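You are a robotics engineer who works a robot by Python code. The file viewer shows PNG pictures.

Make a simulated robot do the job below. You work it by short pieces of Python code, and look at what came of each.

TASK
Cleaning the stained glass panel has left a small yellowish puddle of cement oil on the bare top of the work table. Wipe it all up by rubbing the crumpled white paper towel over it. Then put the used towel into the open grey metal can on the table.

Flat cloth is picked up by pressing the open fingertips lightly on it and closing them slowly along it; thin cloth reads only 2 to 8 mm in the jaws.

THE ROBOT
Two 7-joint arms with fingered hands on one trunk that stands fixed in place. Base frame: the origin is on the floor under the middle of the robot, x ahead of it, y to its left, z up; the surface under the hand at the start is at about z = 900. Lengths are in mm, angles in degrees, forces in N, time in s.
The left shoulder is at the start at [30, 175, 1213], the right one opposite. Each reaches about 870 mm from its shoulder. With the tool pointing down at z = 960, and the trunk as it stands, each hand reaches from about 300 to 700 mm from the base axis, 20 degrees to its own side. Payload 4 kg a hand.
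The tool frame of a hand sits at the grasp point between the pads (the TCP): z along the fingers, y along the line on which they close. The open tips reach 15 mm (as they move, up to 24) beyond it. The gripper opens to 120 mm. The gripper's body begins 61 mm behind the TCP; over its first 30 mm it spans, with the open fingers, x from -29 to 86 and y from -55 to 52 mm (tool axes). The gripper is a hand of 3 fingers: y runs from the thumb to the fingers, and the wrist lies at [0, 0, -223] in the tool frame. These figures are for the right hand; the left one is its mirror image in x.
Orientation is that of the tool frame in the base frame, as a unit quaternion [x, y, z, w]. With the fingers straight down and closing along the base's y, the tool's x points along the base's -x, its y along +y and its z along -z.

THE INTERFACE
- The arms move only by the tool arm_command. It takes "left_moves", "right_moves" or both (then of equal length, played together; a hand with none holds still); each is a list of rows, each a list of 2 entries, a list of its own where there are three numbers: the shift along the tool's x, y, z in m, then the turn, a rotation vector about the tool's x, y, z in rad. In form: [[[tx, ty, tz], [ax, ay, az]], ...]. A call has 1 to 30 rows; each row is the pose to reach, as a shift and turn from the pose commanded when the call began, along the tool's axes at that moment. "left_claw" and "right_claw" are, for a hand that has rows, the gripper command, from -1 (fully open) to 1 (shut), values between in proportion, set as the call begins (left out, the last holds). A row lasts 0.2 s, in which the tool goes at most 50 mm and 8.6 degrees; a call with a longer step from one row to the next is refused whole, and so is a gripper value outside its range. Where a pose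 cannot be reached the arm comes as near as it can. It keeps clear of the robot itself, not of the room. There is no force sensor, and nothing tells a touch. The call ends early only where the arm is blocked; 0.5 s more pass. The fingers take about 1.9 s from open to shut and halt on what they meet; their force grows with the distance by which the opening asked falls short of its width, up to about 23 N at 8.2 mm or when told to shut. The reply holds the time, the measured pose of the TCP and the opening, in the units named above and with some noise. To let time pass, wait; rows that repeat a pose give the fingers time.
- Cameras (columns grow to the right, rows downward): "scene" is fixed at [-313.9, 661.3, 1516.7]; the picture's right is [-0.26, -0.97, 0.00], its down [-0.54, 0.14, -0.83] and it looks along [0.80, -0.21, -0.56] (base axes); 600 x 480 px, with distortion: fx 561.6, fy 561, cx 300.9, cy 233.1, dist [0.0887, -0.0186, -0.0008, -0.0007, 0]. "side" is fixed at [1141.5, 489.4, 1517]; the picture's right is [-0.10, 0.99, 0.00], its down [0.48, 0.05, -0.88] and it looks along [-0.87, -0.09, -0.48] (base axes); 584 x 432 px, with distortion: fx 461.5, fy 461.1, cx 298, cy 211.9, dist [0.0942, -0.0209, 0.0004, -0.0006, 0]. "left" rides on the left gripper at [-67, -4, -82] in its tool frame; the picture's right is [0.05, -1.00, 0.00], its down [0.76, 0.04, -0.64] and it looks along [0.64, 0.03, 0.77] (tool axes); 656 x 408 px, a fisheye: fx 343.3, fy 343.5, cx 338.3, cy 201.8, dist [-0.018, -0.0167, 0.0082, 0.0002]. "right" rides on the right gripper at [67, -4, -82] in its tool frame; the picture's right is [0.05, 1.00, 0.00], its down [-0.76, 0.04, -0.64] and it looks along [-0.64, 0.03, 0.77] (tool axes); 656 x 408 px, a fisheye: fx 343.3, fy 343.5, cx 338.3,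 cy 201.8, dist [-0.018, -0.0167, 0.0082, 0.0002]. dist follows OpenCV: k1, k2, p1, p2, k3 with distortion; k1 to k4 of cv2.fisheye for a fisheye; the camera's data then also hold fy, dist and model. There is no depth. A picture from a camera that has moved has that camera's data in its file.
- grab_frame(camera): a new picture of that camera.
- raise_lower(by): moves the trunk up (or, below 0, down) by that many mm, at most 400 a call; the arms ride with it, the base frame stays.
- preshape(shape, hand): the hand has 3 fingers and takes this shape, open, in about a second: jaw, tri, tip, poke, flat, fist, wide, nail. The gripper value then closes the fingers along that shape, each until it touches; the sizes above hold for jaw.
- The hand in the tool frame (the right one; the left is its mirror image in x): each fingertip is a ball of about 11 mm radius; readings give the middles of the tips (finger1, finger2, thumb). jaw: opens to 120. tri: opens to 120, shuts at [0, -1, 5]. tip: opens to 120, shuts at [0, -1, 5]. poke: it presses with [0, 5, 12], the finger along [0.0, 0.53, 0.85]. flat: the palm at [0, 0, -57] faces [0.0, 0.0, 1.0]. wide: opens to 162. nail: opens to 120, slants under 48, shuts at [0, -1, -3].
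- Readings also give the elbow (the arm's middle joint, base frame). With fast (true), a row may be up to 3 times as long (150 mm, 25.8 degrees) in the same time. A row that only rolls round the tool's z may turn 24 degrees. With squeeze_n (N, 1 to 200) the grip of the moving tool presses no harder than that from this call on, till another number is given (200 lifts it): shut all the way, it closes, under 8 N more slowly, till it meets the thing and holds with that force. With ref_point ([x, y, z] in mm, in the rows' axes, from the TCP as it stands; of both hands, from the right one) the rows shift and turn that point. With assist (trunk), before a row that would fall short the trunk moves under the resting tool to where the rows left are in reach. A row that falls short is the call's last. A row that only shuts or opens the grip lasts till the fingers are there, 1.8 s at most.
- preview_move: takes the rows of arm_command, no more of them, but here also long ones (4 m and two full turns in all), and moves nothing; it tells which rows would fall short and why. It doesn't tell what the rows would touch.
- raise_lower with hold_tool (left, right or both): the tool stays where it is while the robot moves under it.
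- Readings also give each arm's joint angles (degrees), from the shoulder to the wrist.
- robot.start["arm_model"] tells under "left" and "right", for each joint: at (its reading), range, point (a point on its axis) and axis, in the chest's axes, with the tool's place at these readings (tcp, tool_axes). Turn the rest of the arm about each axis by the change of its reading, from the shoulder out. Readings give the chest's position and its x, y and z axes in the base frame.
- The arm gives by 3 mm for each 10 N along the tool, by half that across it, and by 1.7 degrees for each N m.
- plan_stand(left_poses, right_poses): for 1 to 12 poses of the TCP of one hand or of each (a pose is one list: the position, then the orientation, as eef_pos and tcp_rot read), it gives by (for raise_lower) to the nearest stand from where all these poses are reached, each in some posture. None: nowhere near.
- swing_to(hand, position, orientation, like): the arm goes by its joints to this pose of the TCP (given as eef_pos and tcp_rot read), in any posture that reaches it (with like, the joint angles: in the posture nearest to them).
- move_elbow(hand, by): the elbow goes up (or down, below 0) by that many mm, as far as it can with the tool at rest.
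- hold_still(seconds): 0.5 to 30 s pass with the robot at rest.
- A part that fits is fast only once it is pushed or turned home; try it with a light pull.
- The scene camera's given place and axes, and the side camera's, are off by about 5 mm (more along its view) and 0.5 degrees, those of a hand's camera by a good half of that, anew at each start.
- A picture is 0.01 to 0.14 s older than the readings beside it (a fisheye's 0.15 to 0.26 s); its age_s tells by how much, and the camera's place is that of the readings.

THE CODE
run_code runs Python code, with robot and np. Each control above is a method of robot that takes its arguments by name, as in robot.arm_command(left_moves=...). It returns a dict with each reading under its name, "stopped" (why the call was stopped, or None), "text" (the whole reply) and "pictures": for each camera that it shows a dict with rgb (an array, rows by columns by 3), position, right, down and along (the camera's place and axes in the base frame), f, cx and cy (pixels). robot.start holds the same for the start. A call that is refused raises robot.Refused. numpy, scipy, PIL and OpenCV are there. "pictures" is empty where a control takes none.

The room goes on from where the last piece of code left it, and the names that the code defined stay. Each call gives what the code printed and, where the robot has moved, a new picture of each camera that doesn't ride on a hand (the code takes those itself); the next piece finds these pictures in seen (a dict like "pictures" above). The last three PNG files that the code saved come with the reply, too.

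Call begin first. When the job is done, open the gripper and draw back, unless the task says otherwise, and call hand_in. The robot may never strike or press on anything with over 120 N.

Request:
begin()

```text
The code runs in /workdir/runs/start0.
time_s: 0.0
left_eef_pos: [372.0, 465.0, 1205.9]
left_tcp_rot: [-0.001, 1.0, 0.0, 0.0]
left_opening: 119.8
left_shape: jaw
left_fingertips: [[-15.1, 70.2, 5.2], [15.5, 71.0, 5.3], [-1.2, -71.8, 2.8]]
left_joint angles: [14.2, 9.2, -18.5, 91.8, -15.0, 69.2, 61.9]
left_elbow: [109.3, 315.7, 1505.4]
right_eef_pos: [494.3, 70.1, 1259.1]
right_tcp_rot: [0.0, 1.0, 0.001, 0.0]
right_opening: 119.9
right_shape: jaw
right_fingertips: [[14.8, 70.1, 5.6], [-14.9, 69.2, 4.2], [-0.3, -71.8, 3.3]]
right_joint angles: [-31.8, 44.3, 5.9, 60.8, -20.1, 87.6, -50.4]
right_elbow: [244.5, -116.8, 1462.0]
trunk travel left (down, up): [-275.0, 265.0]
chest position: [-0.0, -0.0, 1213.7]
chest axes: [[1.0, 0.0, -0.0003], [0.0, 1.0, -0.0001], [0.0003, 0.0001, 1.0]]
at 0 s; pictures: scene, side
```

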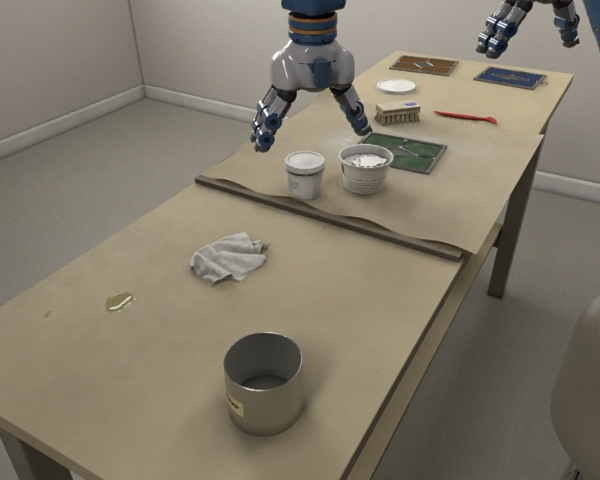

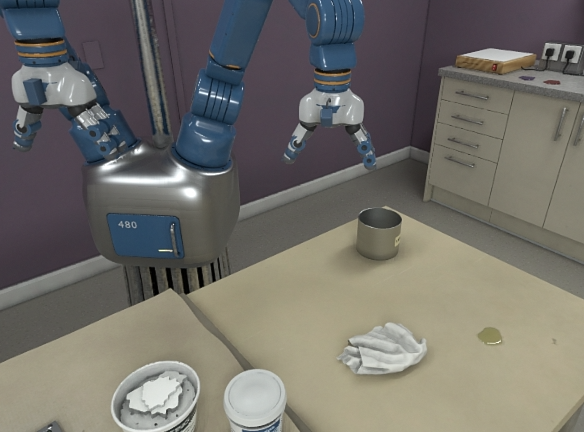

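```python
import numpy as np, cv2
from PIL import Image
from scipy.spatial.transform import Rotation as R
print(robot.start.keys())
print({k:{kk:(vv if kk!='rgb' else vv.shape) for kk,vv in v.items()} for k,v in robot.start['pictures'].items()})
print(robot.start['arm_model'])
P={}
for c in ['scene','side','left','right']:
    r=robot.grab_frame(camera=c)
    P[c]=r['pictures'][c]
    print({kk:(vv if kk!='rgb' else vv.shape) for kk,vv in P[c].items()})
def save(im,name,s=1,box=None):
    if isinstance(im,dict): im=im['rgb']
    im=np.asarray(im)
    if box: im=im[box[1]:box[3],box[0]:box[2]]
    im=cv2.resize(im,None,fx=s,fy=s,interpolation=cv2.INTER_CUBIC)
    Image.fromarray(im).save(name)
save(P['scene'],'scene.png',2);save(P['side'],'side.png',2);save(P['left'],'left.png',2)
```

```text
dict_keys(['stopped', 'text', 'time_s', 'left_eef_pos', 'left_tcp_rot', 'left_opening', 'left_shape', 'left_fingertips', 'left_joint angles', 'left_elbow', 'right_eef_pos', 'right_tcp_rot', 'right_opening', 'right_shape', 'right_fingertips', 'right_joint angles', 'right_elbow', 'trunk travel left (down, up)', 'chest position', 'chest axes', 'pictures', 'arm_model'])
{'scene': {'position': array([-313.9,  661.3, 1516.7]), 'right': array([-0.2569, -0.9664,  0.    ]), 'down': array([-0.5374,  0.1428, -0.8312]), 'along': array([ 0.8033, -0.2135, -0.556 ]), 'f': 561.6, 'cx': 300.9, 'cy': 233.1, 'fy': 561.0, 'dist': array([ 0.0887, -0.0186, -0.0008, -0.0007,  0.    ]), 'model': 'radial', 'age_s': 0.068, 'rgb': (480, 600, 3)}, 'right': {'position': array([ 426. ,   65.1, 1341.2]), 'right': array([-5.480e-02,  9.985e-01, -1.000e-04]), 'down': array([0.7646, 0.042 , 0.643 ]), 'along': array([ 0.6421,  0.0352, -0.7659]), 'f': 343.3, 'cx': 338.3, 'cy': 201.8, 'fy': 343.5, 'dist': array([-0.018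 , -0.0167,  0.0082,  0.0002]), 'model': 'fisheye', 'age_s': 0.182, 'rgb': (408, 656, 3)}, 'left': {'position': array([ 437.5,  461.9, 1288.6]), 'right': array([-5.340e-02, -9.985e-01, -9.000e-04]), 'down': array([-0.7646,  0.0403,  0.6432]), 'along': array([-0.6423,  0.0351, -0.7657]), 'f': 343.3, 'cx': 338.3, 'cy': 201.8, 'fy': 343.5, 'dist': array([-0.018 , -0.0167,  0.0082,  0.0002]), 'model': 'fisheye', 'age_s': 0.152, 'rgb': (408, 656, 3)}, 'side': {'position': array([1141.5,  489.4, 1517. ]), 'right': array([-0.103 ,  0.9947,  0.    ]), 'down': array([ 0.4757,  0.0493, -0.8782]), 'along': array([-0.8736, -0.0905, -0.4782]), 'f': 461.5, 'cx': 298.0, 'cy': 211.9, 'fy': 461.1, 'dist': array([ 0.0942, -0.0209,  0.0004, -0.0006,  0.    ]), 'model': 'radial', 'age_s': 0.128, 'rgb': (432, 584, 3)}}
{'left': {'at': [14.2, 9.17, -18.51, 91.84, -14.96, 69.19, 61.87], 'range': [[-129.0, 129.0], [-84.0, 118.0], [-147.0, 147.0], [2.0, 147.0], [-164.0, 164.0], [-115.0, 115.0], [-172.0, 172.0]], 'point': [[29.6, 120.1, -150.1], [29.6, 174.9, 0.2], [45.0, 212.4, 91.5], [110.7, 316.1, 292.7], [198.3, 373.4, 290.3], [370.5, 465.5, 216.1], [370.5, 465.5, 146.1]], 'axis': [[-0.0003, 0.3428, 0.9394], [-0.2452, 0.9107, -0.3324], [-0.1541, -0.3752, -0.9141], [-0.5364, 0.8087, -0.2415], [-0.8244, -0.4408, 0.355], [-0.4716, 0.8818, -0.0002], [-0.0003, 0.0, 1.0]], 'slides': [False, False, False, False, False, False, False], 'tcp': [370.6, 465.5, -6.5], 'tool_axes': [[-1.0, 0.0, -0.0003], [0.0, 1.0, 0.0], [0.0003, 0.0, -1.0]]}, 'right': {'at': [-31.79, 44.31, 5.9, 60.84, -20.15, 87.56, -50.45], 'range': [[-129.0, 129.0], [-84.0, 118.0], [-147.0, 147.0], [2.0, 147.0], [-164.0, 164.0], [-115.0, 115.0], [-172.0, 172.0]], 'point': [[29.6, -120.2, -150.1], [29.6, -175.1, 0.2], [88.8, -165.1, 79.9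], [246.9, -117.5, 248.2], [331.7, -63.6, 277.8], [492.6, 69.3, 268.9], [492.6, 69.3, 198.9]], 'axis': [[0.0003, 0.343, -0.9394], [-0.5269, 0.7985, 0.2913], [0.5935, 0.1003, 0.7986], [-0.5866, 0.7332, 0.344], [0.7704, 0.6362, -0.0423], [-0.6368, 0.7711, -0.0002], [0.0004, 0.0001, -1.0]], 'slides': [False, False, False, False, False, False, False], 'tcp': [492.7, 69.3, 46.4], 'tool_axes': [[-1.0, 0.0001, -0.0004], [0.0001, 1.0, 0.0001], [0.0004, 0.0001, -1.0]]}}
{'position': array([-313.9,  661.3, 1516.7]), 'right': array([-0.2569, -0.9664,  0.    ]), 'down': array([-0.5374,  0.1428, -0.8312]), 'along': array([ 0.8033, -0.2135, -0.556 ]), 'f': 561.6, 'cx': 300.9, 'cy': 233.1, 'fy': 561.0, 'dist': array([ 0.0887, -0.0186, -0.0008, -0.0007,  0.    ]), 'model': 'radial', 'age_s': 0.068, 'rgb': (480, 600, 3)}
{'position': array([1141.5,  489.4, 1517. ]), 'right': array([-0.103 ,  0.9947,  0.    ]), 'down': array([ 0.4757,  0.0493, -0.8782]), 'along': array([-0.8736, -0.0905, -0.4782]), 'f': 461.5, 'cx': 298.0, 'cy': 211.9, 'fy': 461.1, 'dist': array([ 0.0942, -0.0209,  0.0004, -0.0006,  0.    ]), 'model': 'radial', 'age_s': 0.128, 'rgb': (432, 584, 3)}
{'position': array([ 437.5,  461.9, 1288.6]), 'right': array([-5.340e-02, -9.985e-01, -9.000e-04]), 'down': array([-0.7646,  0.0403,  0.6432]), 'along': array([-0.6423,  0.0351, -0.7657]), 'f': 343.3, 'cx': 338.3, 'cy': 201.8, 'fy': 343.5, 'dist': array([-0.018 , -0.0167,  0.0082,  0.0002]), 'model': 'fisheye', 'age_s': 0.152, 'rgb': (408, 656, 3)}
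{'position': array([ 426. ,   65.1, 1341.2]), 'right': array([-5.480e-02,  9.985e-01, -1.000e-04]), 'down': array([0.7646, 0.042 , 0.643 ]), 'along': array([ 0.6421,  0.0352, -0.7659]), 'f': 343.3, 'cx': 338.3, 'cy': 201.8, 'fy': 343.5, 'dist': array([-0.018 , -0.0167,  0.0082,  0.0002]), 'model': 'fisheye', 'age_s': 0.182, 'rgb': (408, 656, 3)}
at 0 s; pictures: scene.png, side.png, left.png
```

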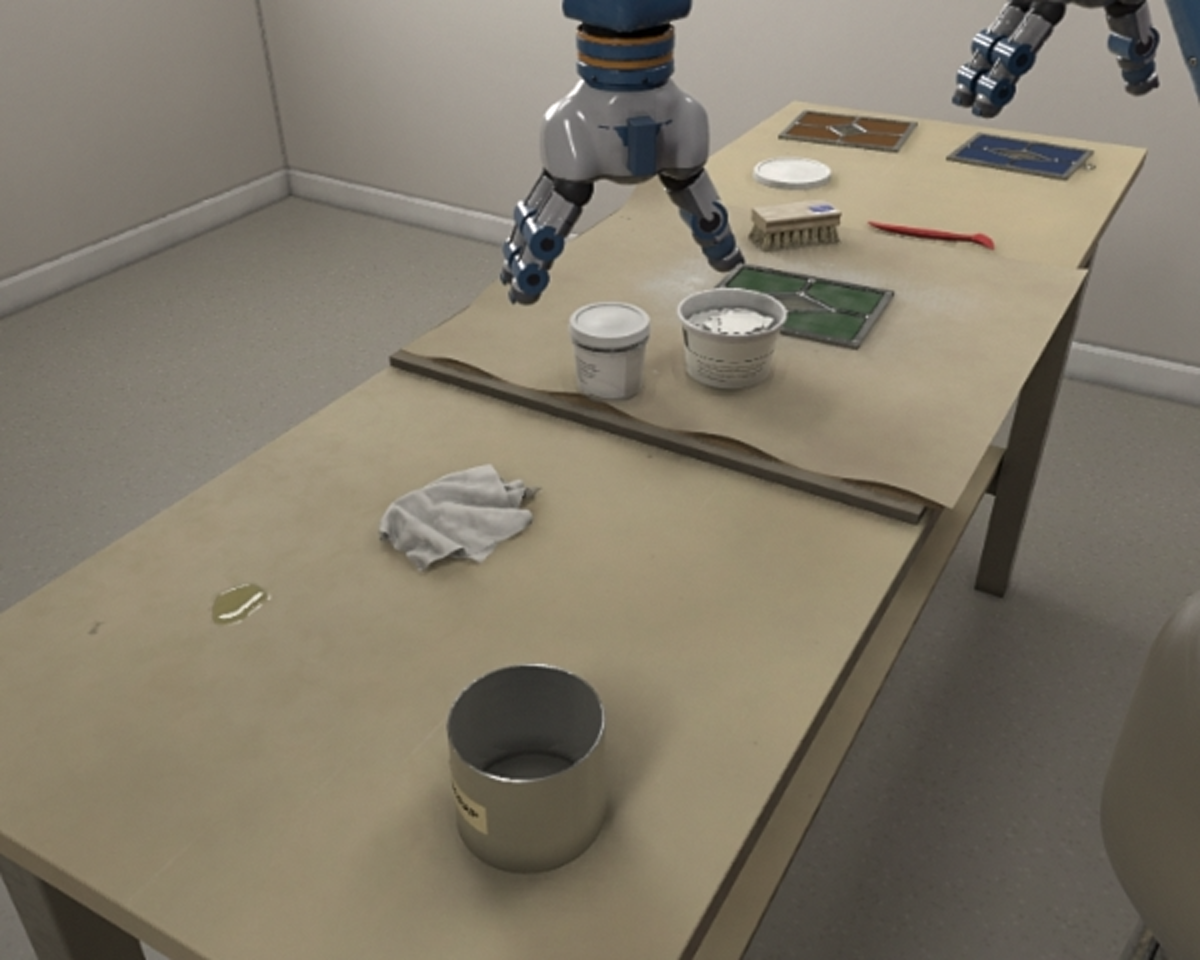

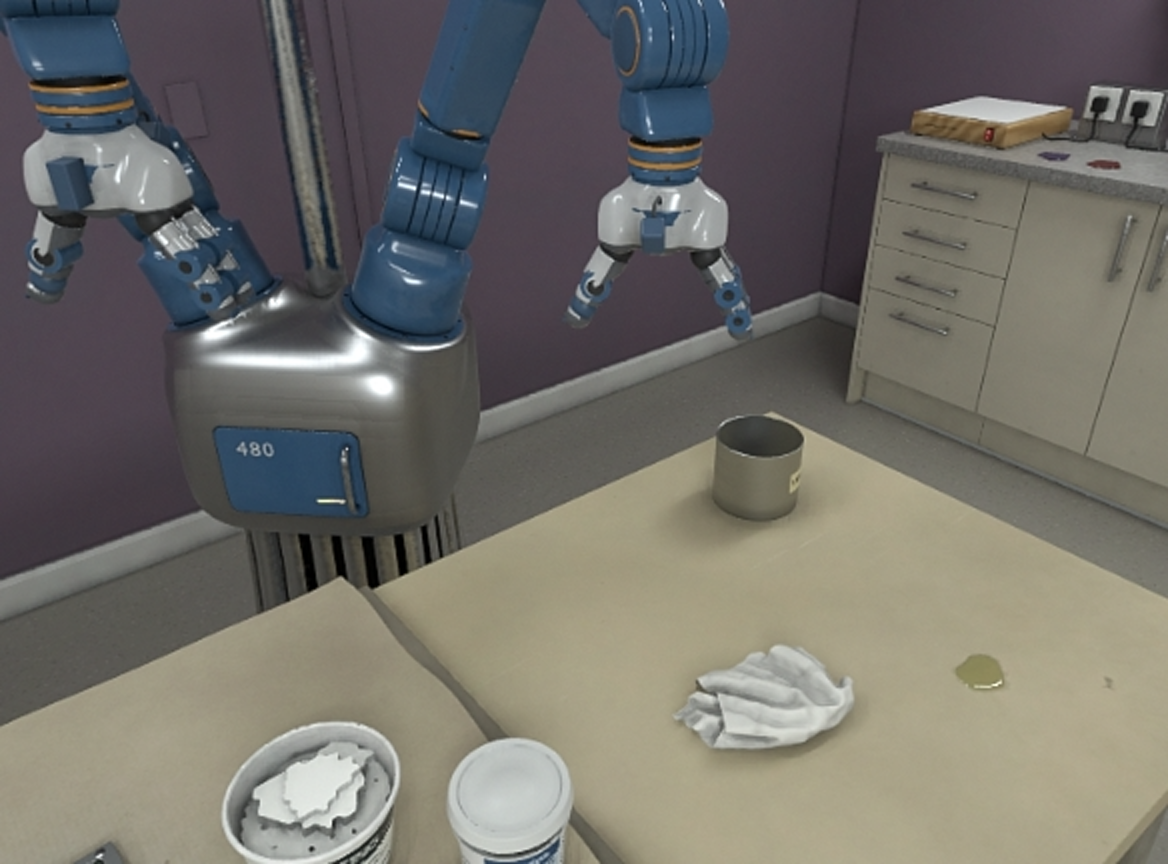

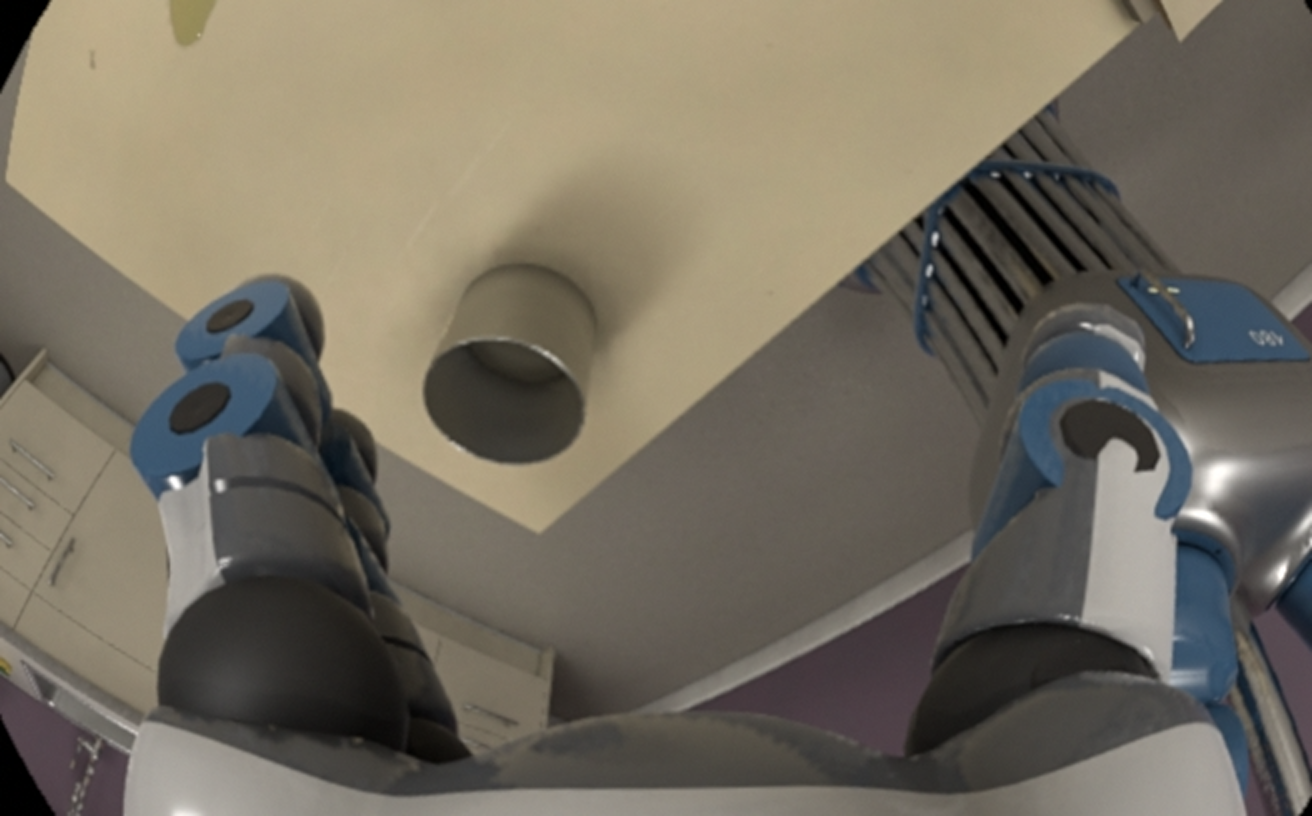

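```python
def Kd(p): return np.array([[p['f'],0,p['cx']],[0,p['fy'],p['cy']],[0,0,1.]]), np.array(p['dist'],float)
def Rc(p): return np.stack([p['right'],p['down'],p['along']],1)
def ray(p,uv):
    K,d=Kd(p); uv=np.array(uv,float).reshape(-1,1,2)
    if p['model']=='fisheye': n=cv2.fisheye.undistortPoints(uv,K,d.reshape(4,1))
    else: n=cv2.undistortPoints(uv,K,d)
    n=n.reshape(-1,2); v=np.c_[n,np.ones(len(n))]@Rc(p).T
    return v/np.linalg.norm(v,axis=1)[:,None]
def onz(p,uv,z=900):
    v=ray(p,uv); o=np.array(p['position']); return (o+v*((z-o[2])/v[:,2])[:,None]).squeeze()
def proj(p,X):
    X=np.array(X,float).reshape(-1,3); K,d=Kd(p); c=(X-p['position'])@Rc(p)
    if p['model']=='fisheye': uv,_=cv2.fisheye.projectPoints(c.reshape(-1,1,3),np.zeros(3),np.zeros(3),K,d.reshape(4,1))
    else: uv,_=cv2.projectPoints(c,np.zeros(3),np.zeros(3),K,d)
    return uv.reshape(-1,2).squeeze()
def tri(*obs):
    A=np.zeros((3,3));b=np.zeros(3);L=[]
    for p,uv in obs:
        v=ray(p,uv)[0];M=np.eye(3)-np.outer(v,v);A+=M;b+=M@p['position'];L.append((M,p['position']))
    X=np.linalg.solve(A,b); return X.round(1),[round(float(np.linalg.norm(M@(X-o))),1) for M,o in L]
np.set_printoptions(suppress=True,precision=1,linewidth=150)
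sc,sd,lf=P['scene'],P['side'],P['left']
print('puddle',tri((sc,(120,301.5)),(sd,(489.5,335.5))))
print('mark',tri((sc,(47.5,313.5)),(sd,(554,341)),(lf,(46,29.5))))
print('corner',tri((sd,(386,206)),(lf,(270,266))))
print('can rim',tri((sc,(263,360.5)),(sd,(379.5,218)),(lf,(252,200))))
print('towel',tri((sc,(229,256)),(sd,(383,348))))
print(onz(sc,[(120,301.5),(105,304),(135,298),(124,291),(112,312)]))
print(onz(sd,[(489.5,335.5),(477,336),(502,338),(490,326.5),(492,345)]))
print('towel outline',onz(sc,[(190,265),(211,286),(241,281),(266,260),(269,245),(246,233),(210,245)],905))
print('towel outline',onz(sd,[(337,357),(356,374),(400,370),(426,352),(424,339),(392,323),(348,340)],905))
save(sc,'a.png',6,(170,215,290,305));save(sd,'b.png',6,(320,305,440,395))
```

```text
puddle (array([456.1, 769.4, 901.9]), [3.4, 3.4])
mark (array([455.6, 878.7, 902. ]), [3.1, 3.5, 0.9])
corner (array([-30.7, 613.7, 905.5]), [4.3, 4.3])
can rim (array([186.9, 579.2, 985.2]), [1.5, 4.1, 3.5])
towel (array([520.9, 575.5, 912. ]), [0.5, 0.5])
[[456.8 766.3 900. ]
 [456.8 789.7 900. ]
 [459.4 742.5 900. ]
 [483.1 760.  900. ]
 [433.4 778.5 900. ]]
[[453.3 774.  900. ]
 [457.5 751.2 900. ]
 [457.  794.7 900. ]
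 [428.6 781.3 900. ]
 [477.4 772.1 900. ]]
towel outline [[521.2 645.7 905. ]
 [451.7 617.1 905. ]
 [451.9 565.2 905. ]
 [500.7 510.8 905. ]
 [546.1 495.4 905. ]
 [597.8 530.2 905. ]
 [574.8 603.2 905. ]]
towel outline [[544.  496.1 905. ]
 [577.8 528.6 905. ]
 [560.8 602.3 905. ]
 [514.4 651.4 905. ]
 [482.6 652.4 905. ]
 [446.8 598.1 905. ]
 [501.1 514.9 905. ]]
at 0 s; pictures: a.png, b.png
```

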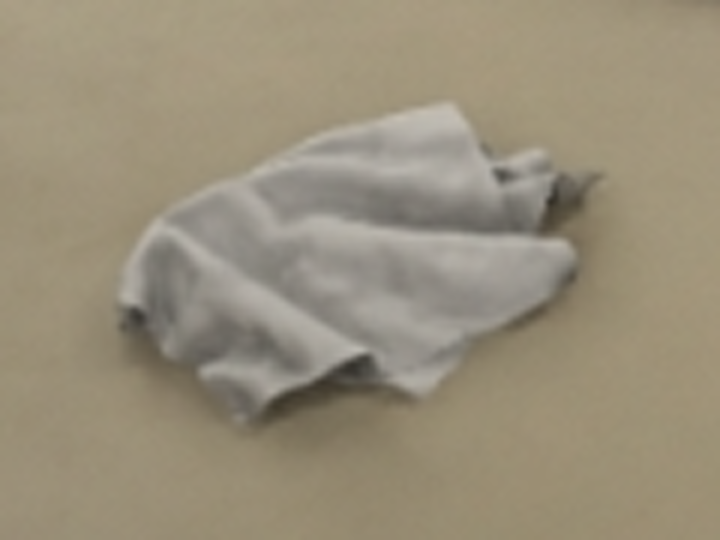

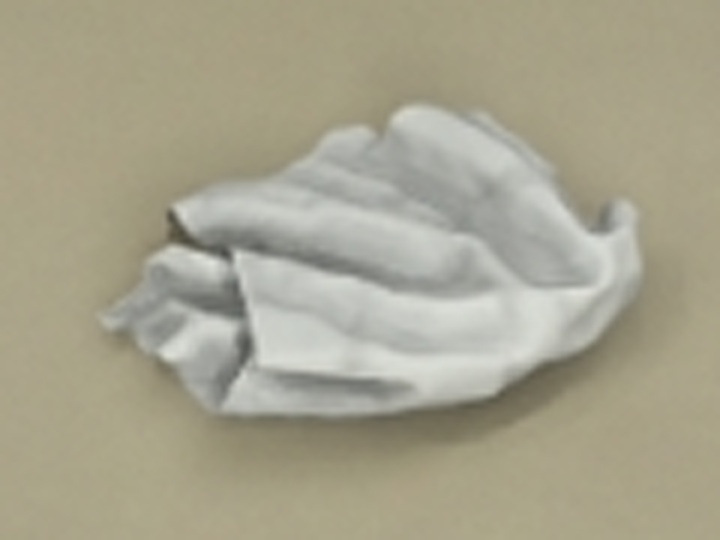

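```python
R0=R.from_quat([0,1,0,0])
def ori(az,tilt,roll=0): return R.from_euler('z',az,degrees=True)*R.from_euler('y',-tilt,degrees=True)*R0*R.from_euler('z',roll,degrees=True)
S={'p':np.array(robot.start['left_eef_pos'],float),'R':R.from_quat(robot.start['left_tcp_rot']),'last':robot.start}
def rel(p,Rr):
    return [list(map(float,S['R'].inv().apply(np.array(p,float)-S['p'])/1000)),list(map(float,(S['R'].inv()*Rr).as_rotvec()))]
def path(wps,step=30,astep=6):
    out=[];p0,r0=S['p'],S['R']
    for p,r in wps:
        p=np.array(p,float); r=r0 if r is None else r
        dv=(r0.inv()*r).as_rotvec()
        n=max(1,int(np.ceil(np.linalg.norm(p-p0)/step-1e-6)),int(np.ceil(np.degrees(np.linalg.norm(dv))/astep-1e-6)))
        for i in range(1,n+1): out.append((p0+(p-p0)*i/n, r0*R.from_rotvec(dv*i/n)))
        p0,r0=p,r
    return out
def show(r):
    S['last']=r
    e=(S['R'].inv()*R.from_quat(r['left_tcp_rot'])).as_rotvec(degrees=True)
    print('t',r['time_s'],'stopped',r['stopped'],'pos',r['left_eef_pos'],'err',np.array(r['left_eef_pos'])-S['p'],'rerr',e,'open',r['left_opening'],'q',r['left_joint angles'])
def sync(r):
    S['p']=np.array(r['left_eef_pos'],float);S['R']=R.from_quat(r['left_tcp_rot'])
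def go(wps,step=30,astep=6,claw=None,**kw):
    pts=path(wps,step,astep)
    while pts:
        ch,pts=pts[:30],pts[30:]
        a=dict(left_moves=[rel(p,r) for p,r in ch],**kw)
        if claw is not None: a['left_claw']=claw
        r=robot.arm_command(**a)
        S['p'],S['R']=ch[-1]
        show(r)
        if r['stopped'] or 'short' in r['text']:
            print(r['text']); 
            if r['stopped']: sync(r)
            break
    return r
def prev(wps):
    r=robot.preview_move(left_moves=[rel(p,r) for p,r in wps]); print(r['text'])
def pose(p,r): return list(map(float,p))+list(map(float,r.as_quat()))
for t in [20,30,35,40,45,50]:
    for ext in [0,50]:
        p=np.array([456,770,915])+ext*np.array([np.cos(np.radians(54)),np.sin(np.radians(54)),0])
        r=robot.plan_stand(left_poses=[pose(p,ori(54,t))]); print(t,ext,r['text'][:200].replace('\n',' | '))
prev([((480,620,1100),ori(45,35))])
```

```text
20 0 by: None
20 50 by: None
30 0 by: None
30 50 by: None
35 0 by: -100.0
35 50 by: None
40 0 by: -100.0
40 50 by: None
45 0 by: -100.0
45 50 by: None
50 0 by: -100.0
50 50 by: None
every row is in reach
left fingertips at the last pose, as now bent (base frame): [[440.0, 681.0, 1105.0], [423.0, 664.0, 1088.0], [531.0, 571.0, 1098.0]]
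at 0 s; pictures: scene, side
```

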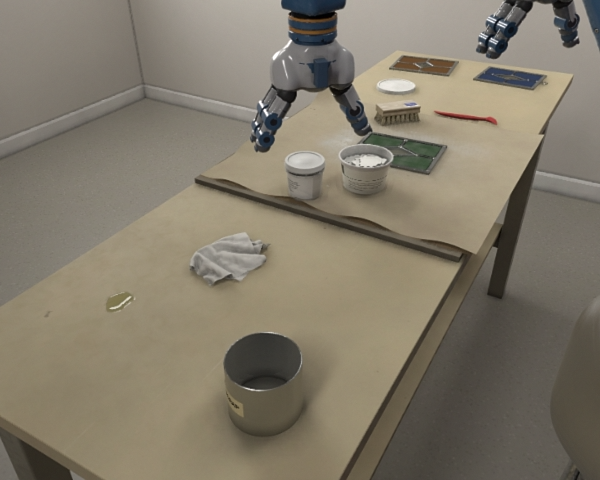

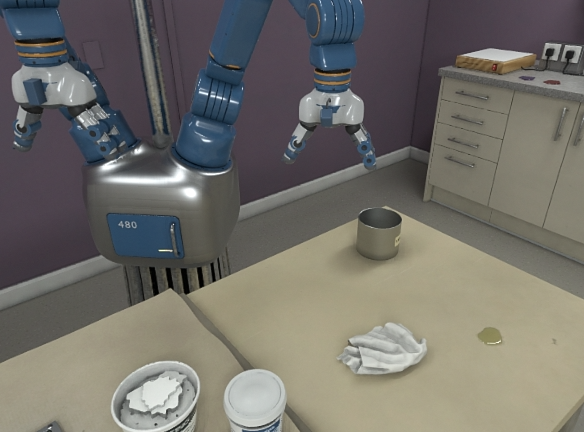

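```python
from scipy.optimize import least_squares
AM=robot.start['arm_model']['left']
def fk(q,cz=1213.7,allp=False):
    Rr=np.eye(3);t=np.zeros(3);pts=[]
    for i in range(7):
        a=np.array(AM['axis'][i]);a=a/np.linalg.norm(a);pt=np.array(AM['point'][i])
        pts.append(Rr@pt+t+[0,0,cz])
        Ri=R.from_rotvec(a*np.radians(q[i]-AM['at'][i])).as_matrix()
        t=t+Rr@(pt-Ri@pt);Rr=Rr@Ri
    p=Rr@np.array(AM['tcp'])+t+[0,0,cz]; M=Rr@np.array(AM['tool_axes']).T
    return (p,M,np.array(pts)) if allp else (p,M)
for q4 in [2,5,10,20,30,40,60]:
    q=list(AM['at']);q[3]=q4
    p,M,pts=fk(q,allp=True);print(q4,np.linalg.norm(pts[5]-pts[1]))
print('table edge',onz(sc,[(343,478),(463,258)]),onz(sd,[(386,206),(190,294)]))
u=np.array([np.cos(np.radians(54.4)),np.sin(np.radians(54.4)),0])
for t in [35,40,45,50,55,60,65]:
    o=[]
    for ext in [0,10,20,30,40,50,60]:
        p=np.array([456,770,915])+ext*u
        r=robot.plan_stand(left_poses=[pose(p,ori(54,t))]); o.append(r.get('by'))
    print(t,o)
```

```text
2 641.2227606863113
5 642.5935034127854
10 643.900617150963
20 642.843327894299
30 636.9013207187145
40 626.1200367805327
60 590.4059628633479
table edge [[ 59.6 510.4 900. ]
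 [420.6 157.4 900. ]] [[-46.6 618.8 900. ]
 [395.4 184.8 900. ]]
35 [-100.0, None, None, None, None, None, None]
40 [-100.0, -100.0, -100.0, None, None, None, None]
45 [-100.0, -100.0, -100.0, -100.0, None, None, None]
50 [-100.0, -100.0, -100.0, -100.0, -100.0, None, None]
55 [-100.0, -100.0, -100.0, -100.0, -100.0, -100.0, -200.0]
60 [-200.0, -200.0, -200.0, -200.0, -200.0, -200.0, -200.0]
65 [-200.0, -200.0, -200.0, -200.0, -200.0, -200.0, -200.0]
at 0 s; pictures: scene, side
```

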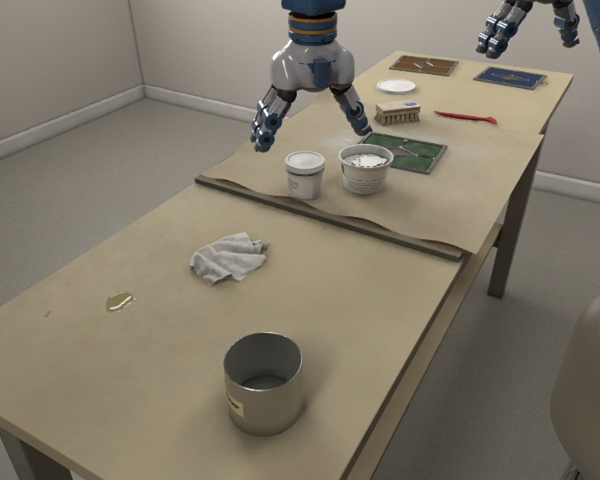

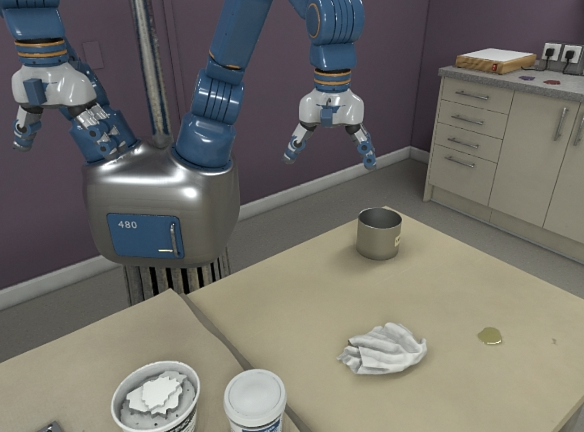

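```python
r=robot.raise_lower(by=-100); print(r['text']); S['p']=S['p']+[0,0,-100]; show(r)
r=go([((480,600,1080),ori(45,35))],step=30,astep=6)
print(r['text'])
def cam(c='left'):
    return robot.grab_frame(camera=c)['pictures'][c]
robot.hold_still(seconds=0.5)
L1=cam(); save(L1,'left.png',2)
```

```text
time_s: 1.8
left_eef_pos: [371.0, 465.9, 1106.6]
left_tcp_rot: [-0.001, 1.0, 0.0, 0.0]
left_opening: 119.8
left_shape: jaw
left_fingertips: [[-15.1, 70.2, 5.2], [15.5, 71.0, 5.3], [-1.2, -71.8, 2.8]]
left_joint angles: [14.5, 9.2, -18.2, 92.1, -15.0, 68.9, 61.9]
left_elbow: [112.0, 315.8, 1408.5]
right_eef_pos: [492.4, 69.7, 1159.1]
right_tcp_rot: [0.0, 1.0, 0.001, 0.0]
right_opening: 119.9
right_shape: jaw
right_fingertips: [[14.8, 70.1, 5.6], [-14.9, 69.2, 4.2], [-0.3, -71.8, 3.3]]
right_joint angles: [-31.6, 44.3, 6.1, 61.1, -20.3, 87.3, -50.3]
right_elbow: [247.6, -116.8, 1360.3]
trunk travel left (down, up): [-175.0, 365.0]
chest position: [0.1, 0.0, 1114.8]
chest axes: [[1.0, 0.0, -0.0002], [0.0, 1.0, 0.0], [0.0002, 0.0, 1.0]]
t 1.8 stopped None pos [371.0, 465.9, 1106.6] err [-1.   0.9  0.7] rerr [0. 0. 0.] open 119.8 q [14.5, 9.2, -18.2, 92.1, -15.0, 68.9, 61.9]
t 4.2 stopped None pos [480.3, 598.1, 1079.9] err [ 0.3 -1.9 -0.1] rerr [ 0.3  0.1 -0.2] open 119.8 q [14.1, 20.7, -29.6, 87.4, -13.1, 26.6, 102.0]
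time_s: 4.2
left_eef_pos: [480.3, 598.1, 1079.9]
left_tcp_rot: [-0.366, 0.881, 0.112, 0.278]
left_opening: 119.8
left_shape: jaw
left_fingertips: [[-15.1, 70.2, 5.2], [15.5, 71.0, 5.3], [-1.2, -71.8, 2.8]]
left_joint angles: [14.1, 20.7, -29.6, 87.4, -13.1, 26.6, 102.0]
left_elbow: [166.7, 328.7, 1377.9]
right_eef_pos: [494.6, 69.0, 1159.0]
right_tcp_rot: [0.0, 1.0, 0.001, 0.0]
right_opening: 119.9
right_shape: jaw
right_fingertips: [[14.8, 70.1, 5.6], [-14.9, 69.2, 4.2], [-0.3, -71.8, 3.3]]
right_joint angles: [-31.6, 44.3, 6.1, 61.2, -20.3, 87.2, -50.3]
right_elbow: [247.6, -116.8, 1360.3]
left joints allow a turn about the tool's z of: [300.0, -120.0]
trunk travel left (down, up): [-175.0, 365.0]
chest position: [0.4, 0.1, 1114.6]
chest axes: [[1.0, 0.0, -0.0005], [0.0, 1.0, -0.0001], [0.0005, 0.0001, 1.0]]
at 5 s; pictures: scene, side, left.png
```

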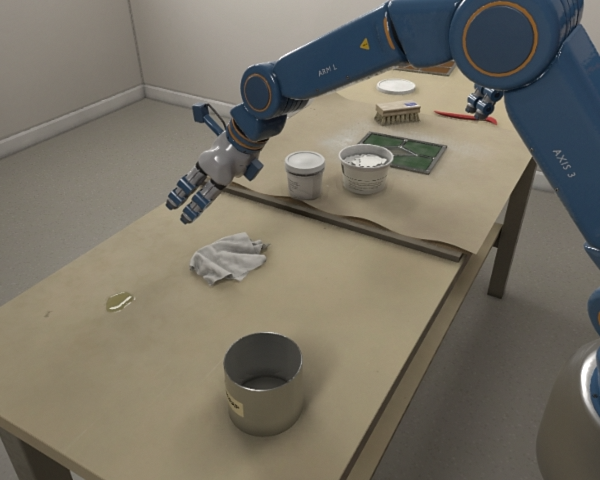

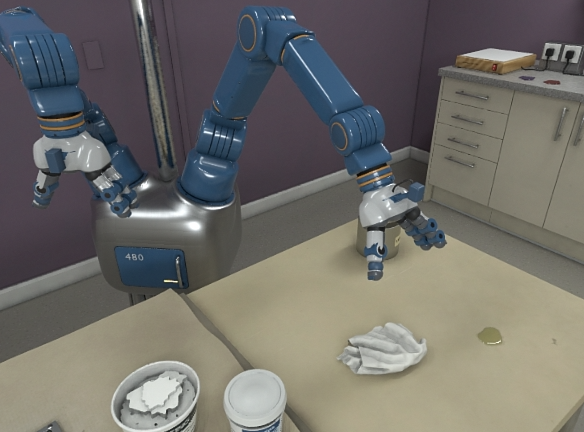

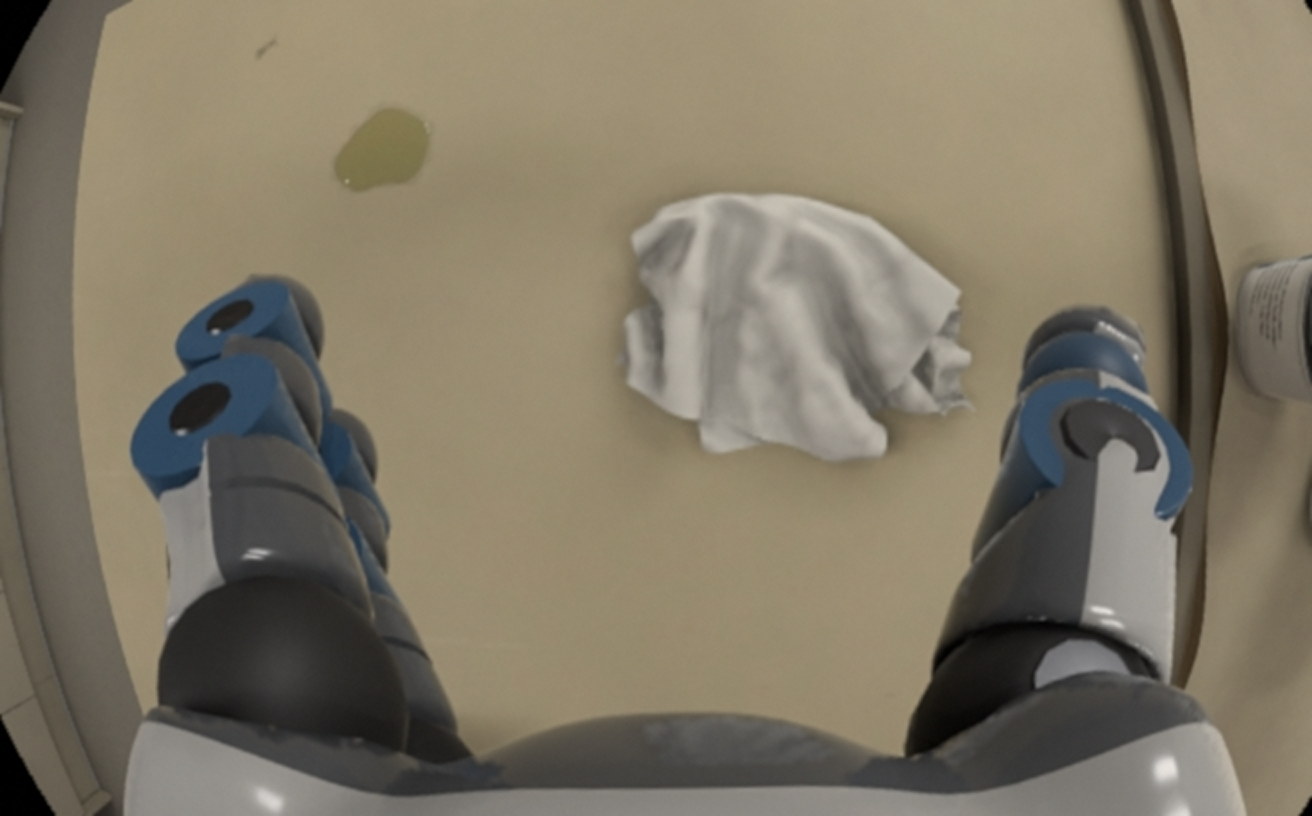

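```python
def top(p,x0,x1,y0,y1,z=900,s=3,grid=50):
    # picture: up = +x, left = +y
    xs=np.arange(x1,x0,-1/s);ys=np.arange(y1,y0,-1/s)
    Y,X=np.meshgrid(ys,xs)
    uv=proj(p,np.c_[X.ravel(),Y.ravel(),np.full(X.size,z)]).reshape(X.shape+(2,)).astype(np.float32)
    im=cv2.remap(np.ascontiguousarray(p['rgb']),uv[...,0],uv[...,1],cv2.INTER_CUBIC)
    if grid:
        for x in range(int(np.ceil(x0/grid))*grid,int(x1)+1,grid):
            v=int((x1-x)*s);cv2.line(im,(0,v),(12,v),(255,0,0),1);cv2.putText(im,str(x),(14,v+4),0,0.4,(255,0,0),1)
            for y in range(int(np.ceil(y0/grid))*grid,int(y1)+1,grid):
                cv2.drawMarker(im,(int((y1-y)*s),v),(255,0,0),cv2.MARKER_CROSS,6,1)
        for y in range(int(np.ceil(y0/grid))*grid,int(y1)+1,grid):
            cv2.putText(im,str(y),(int((y1-y)*s)-12,12),0,0.4,(0,0,255),1)
    return im
save(top(L1,400,620,460,900,900,3),'a.png')
print('mark',tri((L1,(132.5,24.5)),(lf,(46,29.5)),(sc,(47.5,313.5)),(sd,(554,341))))
print('puddle',tri((L1,(191.5,75)),(sc,(120,301.5)),(sd,(489.5,335.5))), onz(L1,(191.5,75)))
# towel features
def a2(u,v): return (170+u/6-0.42,215+v/6-0.42)
def b2(u,v): return (320+u/6-0.42,305+v/6-0.42)
print(tri((L1,(480,146.5)),(sc,a2(452,103)),(sd,b2(258,368))))
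print(tri((L1,(442,225)),(sc,a2(572,245)),(sd,b2(172,208))))
print(tri((L1,(486,204)),(sc,a2(600,175)),(sd,b2(100,322))))
print(tri((L1,(316,118)),(sc,a2(125,300)),(sd,b2(625,203))))
# plane sweep for heights
ims=[top(L1,440,610,480,680,z,2,0).astype(float).mean(2) for z in [915]]
save(np.hstack([top(c,430,620,480,680,915,2) for c in (L1,sc,sd)]),'b.png')
```

```text
mark (array([456.2, 878.3, 901.2]), [2.5, 1.4, 2.4, 4.1])
puddle (array([458.4, 769.1, 901.5]), [2.1, 3.5, 4.0]) [460.3 769.4 900. ]
(array([576.2, 537.2, 922.9]), [0.8, 2.0, 1.2])
(array([507.8, 513.9, 911.6]), [2.2, 2.8, 1.7])
(array([549.2, 494.8, 906.1]), [1.5, 1.2, 0.7])
(array([501.4, 646.9, 922.1]), [2.0, 2.2, 1.3])
at 5 s; pictures: a.png, b.png
```

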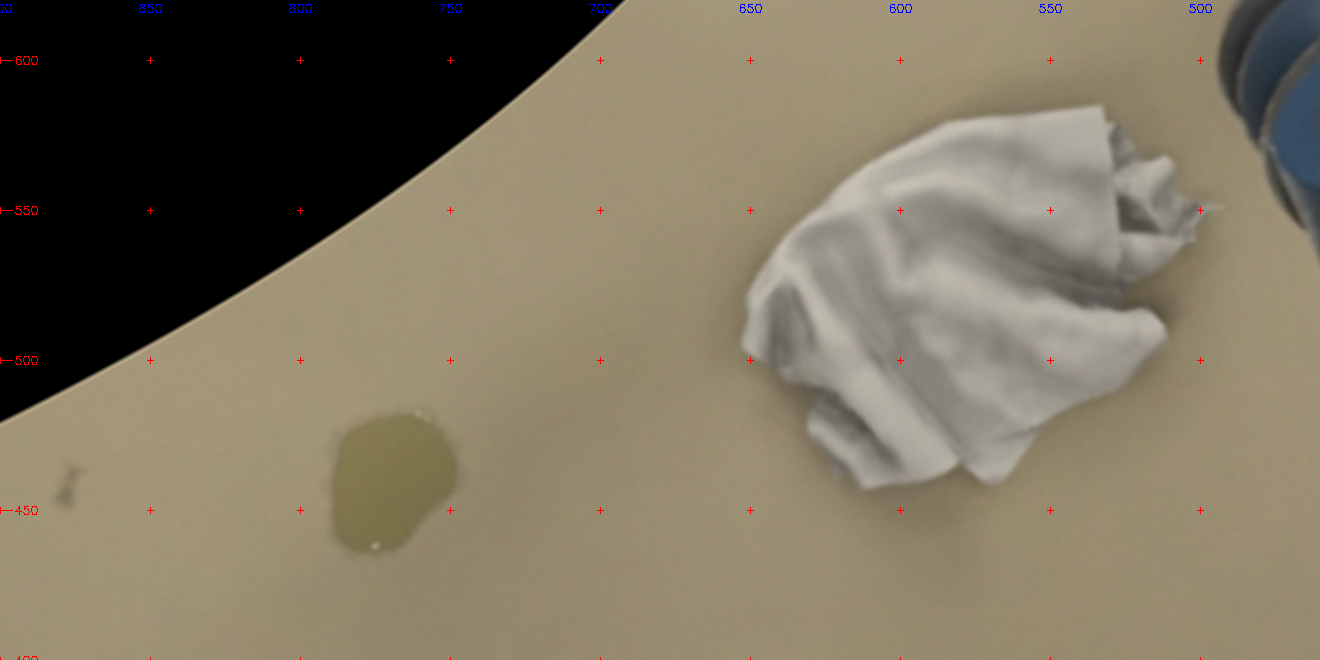

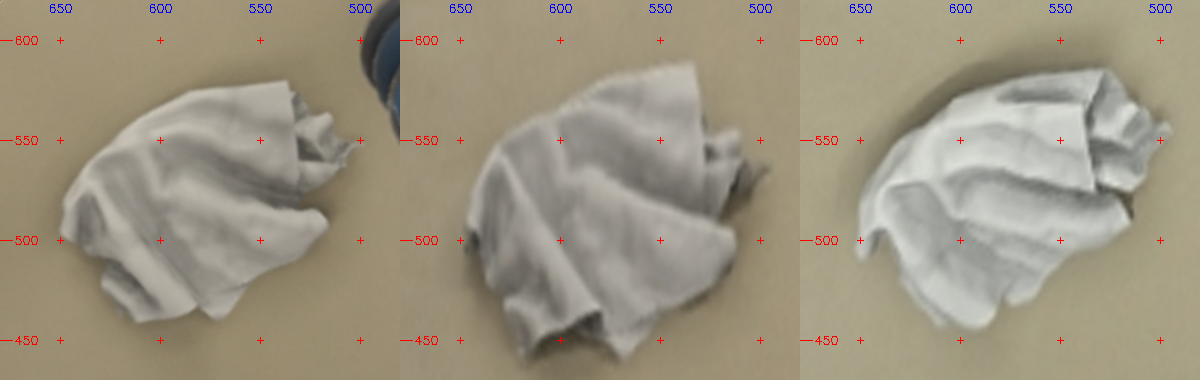

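```python
AZ=38
r=go([((522,577,1020),ori(AZ,9))],step=25,astep=5)
r=robot.preshape(shape='wide',hand='left'); show(r); print(r['left_fingertips'])
tab=[]
for c in [-1,-0.8,-0.6,-0.4,-0.2,0,0.2,0.4,0.6,0.8,1]:
    r=robot.arm_command(left_moves=[[[0,0,0],[0,0,0]]],left_claw=c)
    tab.append((c,r['left_opening'],r['left_fingertips'])); print(tab[-1],r['time_s'])
Lshut=cam()
r=robot.arm_command(left_moves=[[[0,0,0],[0,0,0]]],left_claw=-1); show(r)
robot.hold_still(seconds=0.5)
L2=cam(); save(L2,'left.png',2);save(Lshut,'a.png',1)
```

```text
t 6.3 stopped None pos [522.1, 577.8, 1021.0] err [0.1 0.8 1. ] rerr [0.1 0.  0.3] open 119.8 q [25.8, 44.0, -19.8, 48.2, -1.9, 67.7, 89.1]
t 7.2 stopped None pos [522.5, 577.8, 1020.7] err [0.5 0.8 0.7] rerr [-0.  -0.   0.3] open 158.6 q [25.8, 43.9, -19.8, 48.4, -1.9, 67.5, 89.2]
[[-15.6, 91.5, -8.8], [14.9, 91.5, -8.7], [-0.2, -87.2, -9.3]]
(-1, 159.7, [[-15.6, 90.9, -10.9], [14.2, 90.8, -10.3], [-0.2, -87.2, -9.3]]) 7.5
(-0.8, 143.8, [[-15.4, 82.6, -3.1], [15.6, 83.1, -2.9], [-0.4, -82.0, -4.1]]) 8.6
(-0.6, 124.1, [[-15.2, 75.0, 2.6], [14.3, 75.0, 1.4], [0.0, -73.8, 1.0]]) 9.7
(-0.4, 115.5, [[-14.8, 65.6, 5.5], [14.8, 65.9, 6.1], [0.0, -64.8, 5.1]]) 11.2
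(-0.2, 96.5, [[-15.4, 57.4, 6.5], [14.6, 56.9, 6.5], [-0.8, -56.8, 3.7]]) 12.6
(0, 75.7, [[-14.9, 48.5, 5.6], [15.9, 47.2, 4.5], [0.1, -48.8, 3.7]]) 14.0
(0.2, 61.2, [[-14.7, 40.9, 4.0], [15.7, 41.5, 4.0], [-0.1, -42.4, 3.6]]) 15.1
(0.4, 47.4, [[-15.7, 34.9, 5.0], [15.6, 34.7, 4.7], [0.1, -35.4, 3.1]]) 16.3
(0.6, 33.2, [[-14.8, 23.6, 2.5], [15.6, 24.0, 2.7], [-0.9, -23.6, 1.0]]) 17.4
(0.8, 15.9, [[-15.1, 17.0, 3.8], [14.7, 16.8, 4.0], [-0.4, -17.4, 1.5]]) 18.9
(1, 0.0, [[-15.6, 5.6, 6.7], [15.5, 4.4, 5.7], [-0.6, -8.6, 1.6]]) 20.0
t 21.1 stopped None pos [522.6, 577.9, 1020.6] err [0.6 0.9 0.6] rerr [-0.  -0.   0.3] open 160.5 q [25.8, 43.9, -19.8, 48.4, -1.9, 67.5, 89.2]
at 22 s; pictures: scene, side, left.png, a.png
```

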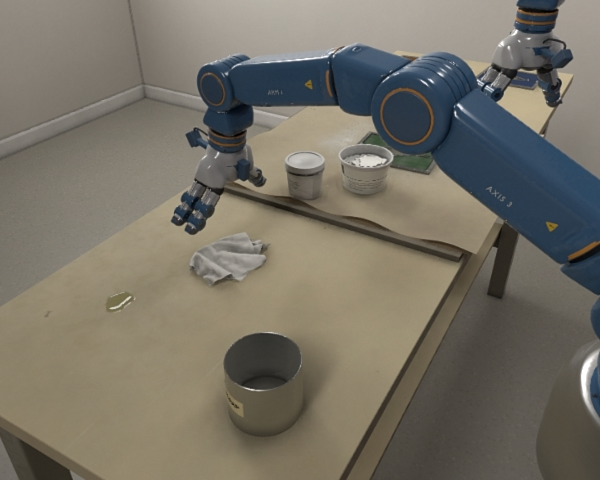

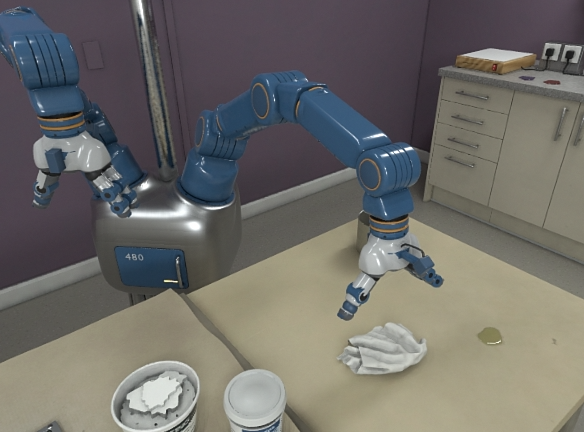

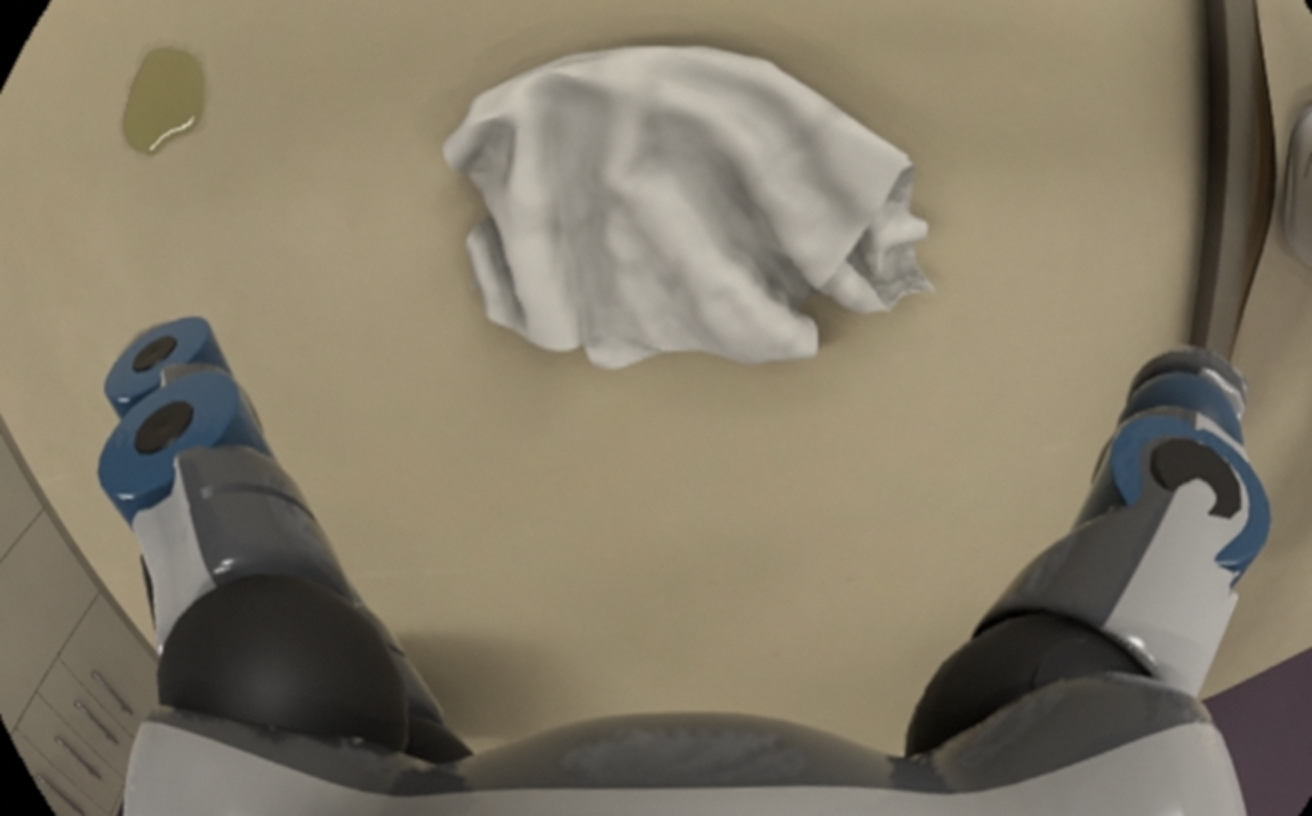

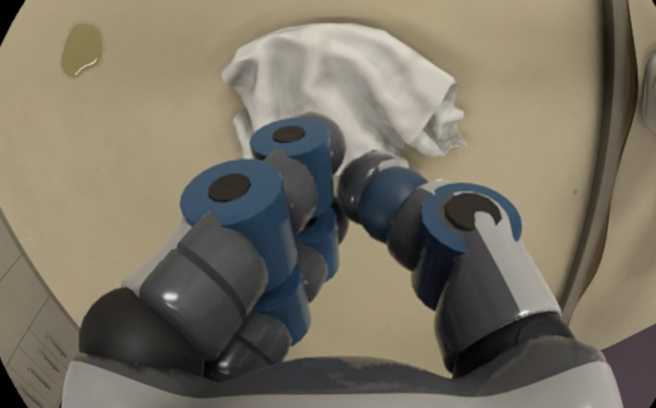

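```python
def pudmask(im):
    im=cv2.GaussianBlur(im.astype(np.float32),(0,0),1.5)
    return im[...,2]/im[...,1]
for nm,c in [('L1',L1),('L2',L2),('sc',sc),('sd',sd)]:
    for z in [895,900,905]:
        t=top(c,410,510,720,820,z,2,0); m=pudmask(t); th=(np.median(m)+np.percentile(m,4))/2
        mm=(m<th).astype(np.uint8); cs,_=cv2.findContours(mm,cv2.RETR_EXTERNAL,cv2.CHAIN_APPROX_NONE); h=cv2.convexHull(np.vstack(cs)); M=cv2.moments(h)
        print(nm,z,round(510-M['m01']/M['m00']/2,1),round(820-M['m10']/M['m00']/2,1),M['m00']/4)
im=top(L2,420,630,470,690,912,4)
for f in tab[0][2]+tab[-1][2]:
    w=np.array([522,577,922])+ori(AZ,9).apply(f); cv2.circle(im,(int((690-w[1])*4),int((630-w[0])*4)),44,(0,255,0),1)
save(im,'a.png')
```

```text
L1 895 459.2 773.0 1456.0
L1 900 459.7 770.1 1403.875
L1 905 460.2 767.1 1349.875
code8:4: RuntimeWarning: invalid value encountered in divide
  return im[...,2]/im[...,1]
Traceback (most recent call last):
  File "code8", line 8, in <module>
    mm=(m<th).astype(np.uint8); cs,_=cv2.findContours(mm,cv2.RETR_EXTERNAL,cv2.CHAIN_APPROX_NONE); h=cv2.convexHull(np.vstack(cs)); M=cv2.moments(h)
                                                                                                                    ~~~~~~~~~^^^^
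ValueError: need at least one array to concatenate
at 22 s; pictures: none, as the robot has not moved
```

```python
def pudmask(im):
    im=cv2.GaussianBlur(im.astype(np.float32),(0,0),1.5)
    return (im[...,2]+20)/(im[...,1]+20)
for nm,c in [('L1',L1),('L2',L2),('sc',sc),('sd',sd)]:
    for z in [895,900,905]:
        t=top(c,410,510,720,820,z,2,0); m=pudmask(t); th=(np.median(m)+np.percentile(m,4))/2
        mm=(m<th).astype(np.uint8); cs,_=cv2.findContours(mm,cv2.RETR_EXTERNAL,cv2.CHAIN_APPROX_NONE); h=cv2.convexHull(max(cs,key=len)); M=cv2.moments(h)
        print(nm,z,round(510-M['m01']/M['m00']/2,1),round(820-M['m10']/M['m00']/2,1),M['m00']/4)
im=top(L2,420,630,470,690,912,4)
for f in tab[0][2]+tab[-1][2]:
    w=np.array([522,577,922])+ori(AZ,9).apply(f); cv2.circle(im,(int((690-w[1])*4),int((630-w[0])*4)),44,(0,255,0),1)
save(im,'a.png')
```

```text
L1 895 459.3 772.9 1448.125
L1 900 459.8 770.1 1400.375
L1 905 460.3 767.1 1347.0
L2 895 455.9 772.9 1420.25
L2 900 458.4 769.1 1355.75
L2 905 461.0 765.3 1287.625
sc 895 463.9 771.7 1219.375
sc 900 457.7 770.8 1205.75
sc 905 451.4 769.9 1183.125
sd 895 446.9 776.2 1301.75
sd 900 452.5 773.8 1286.375
sd 905 458.1 771.6 1262.125
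at 22 s; pictures: a.png
```

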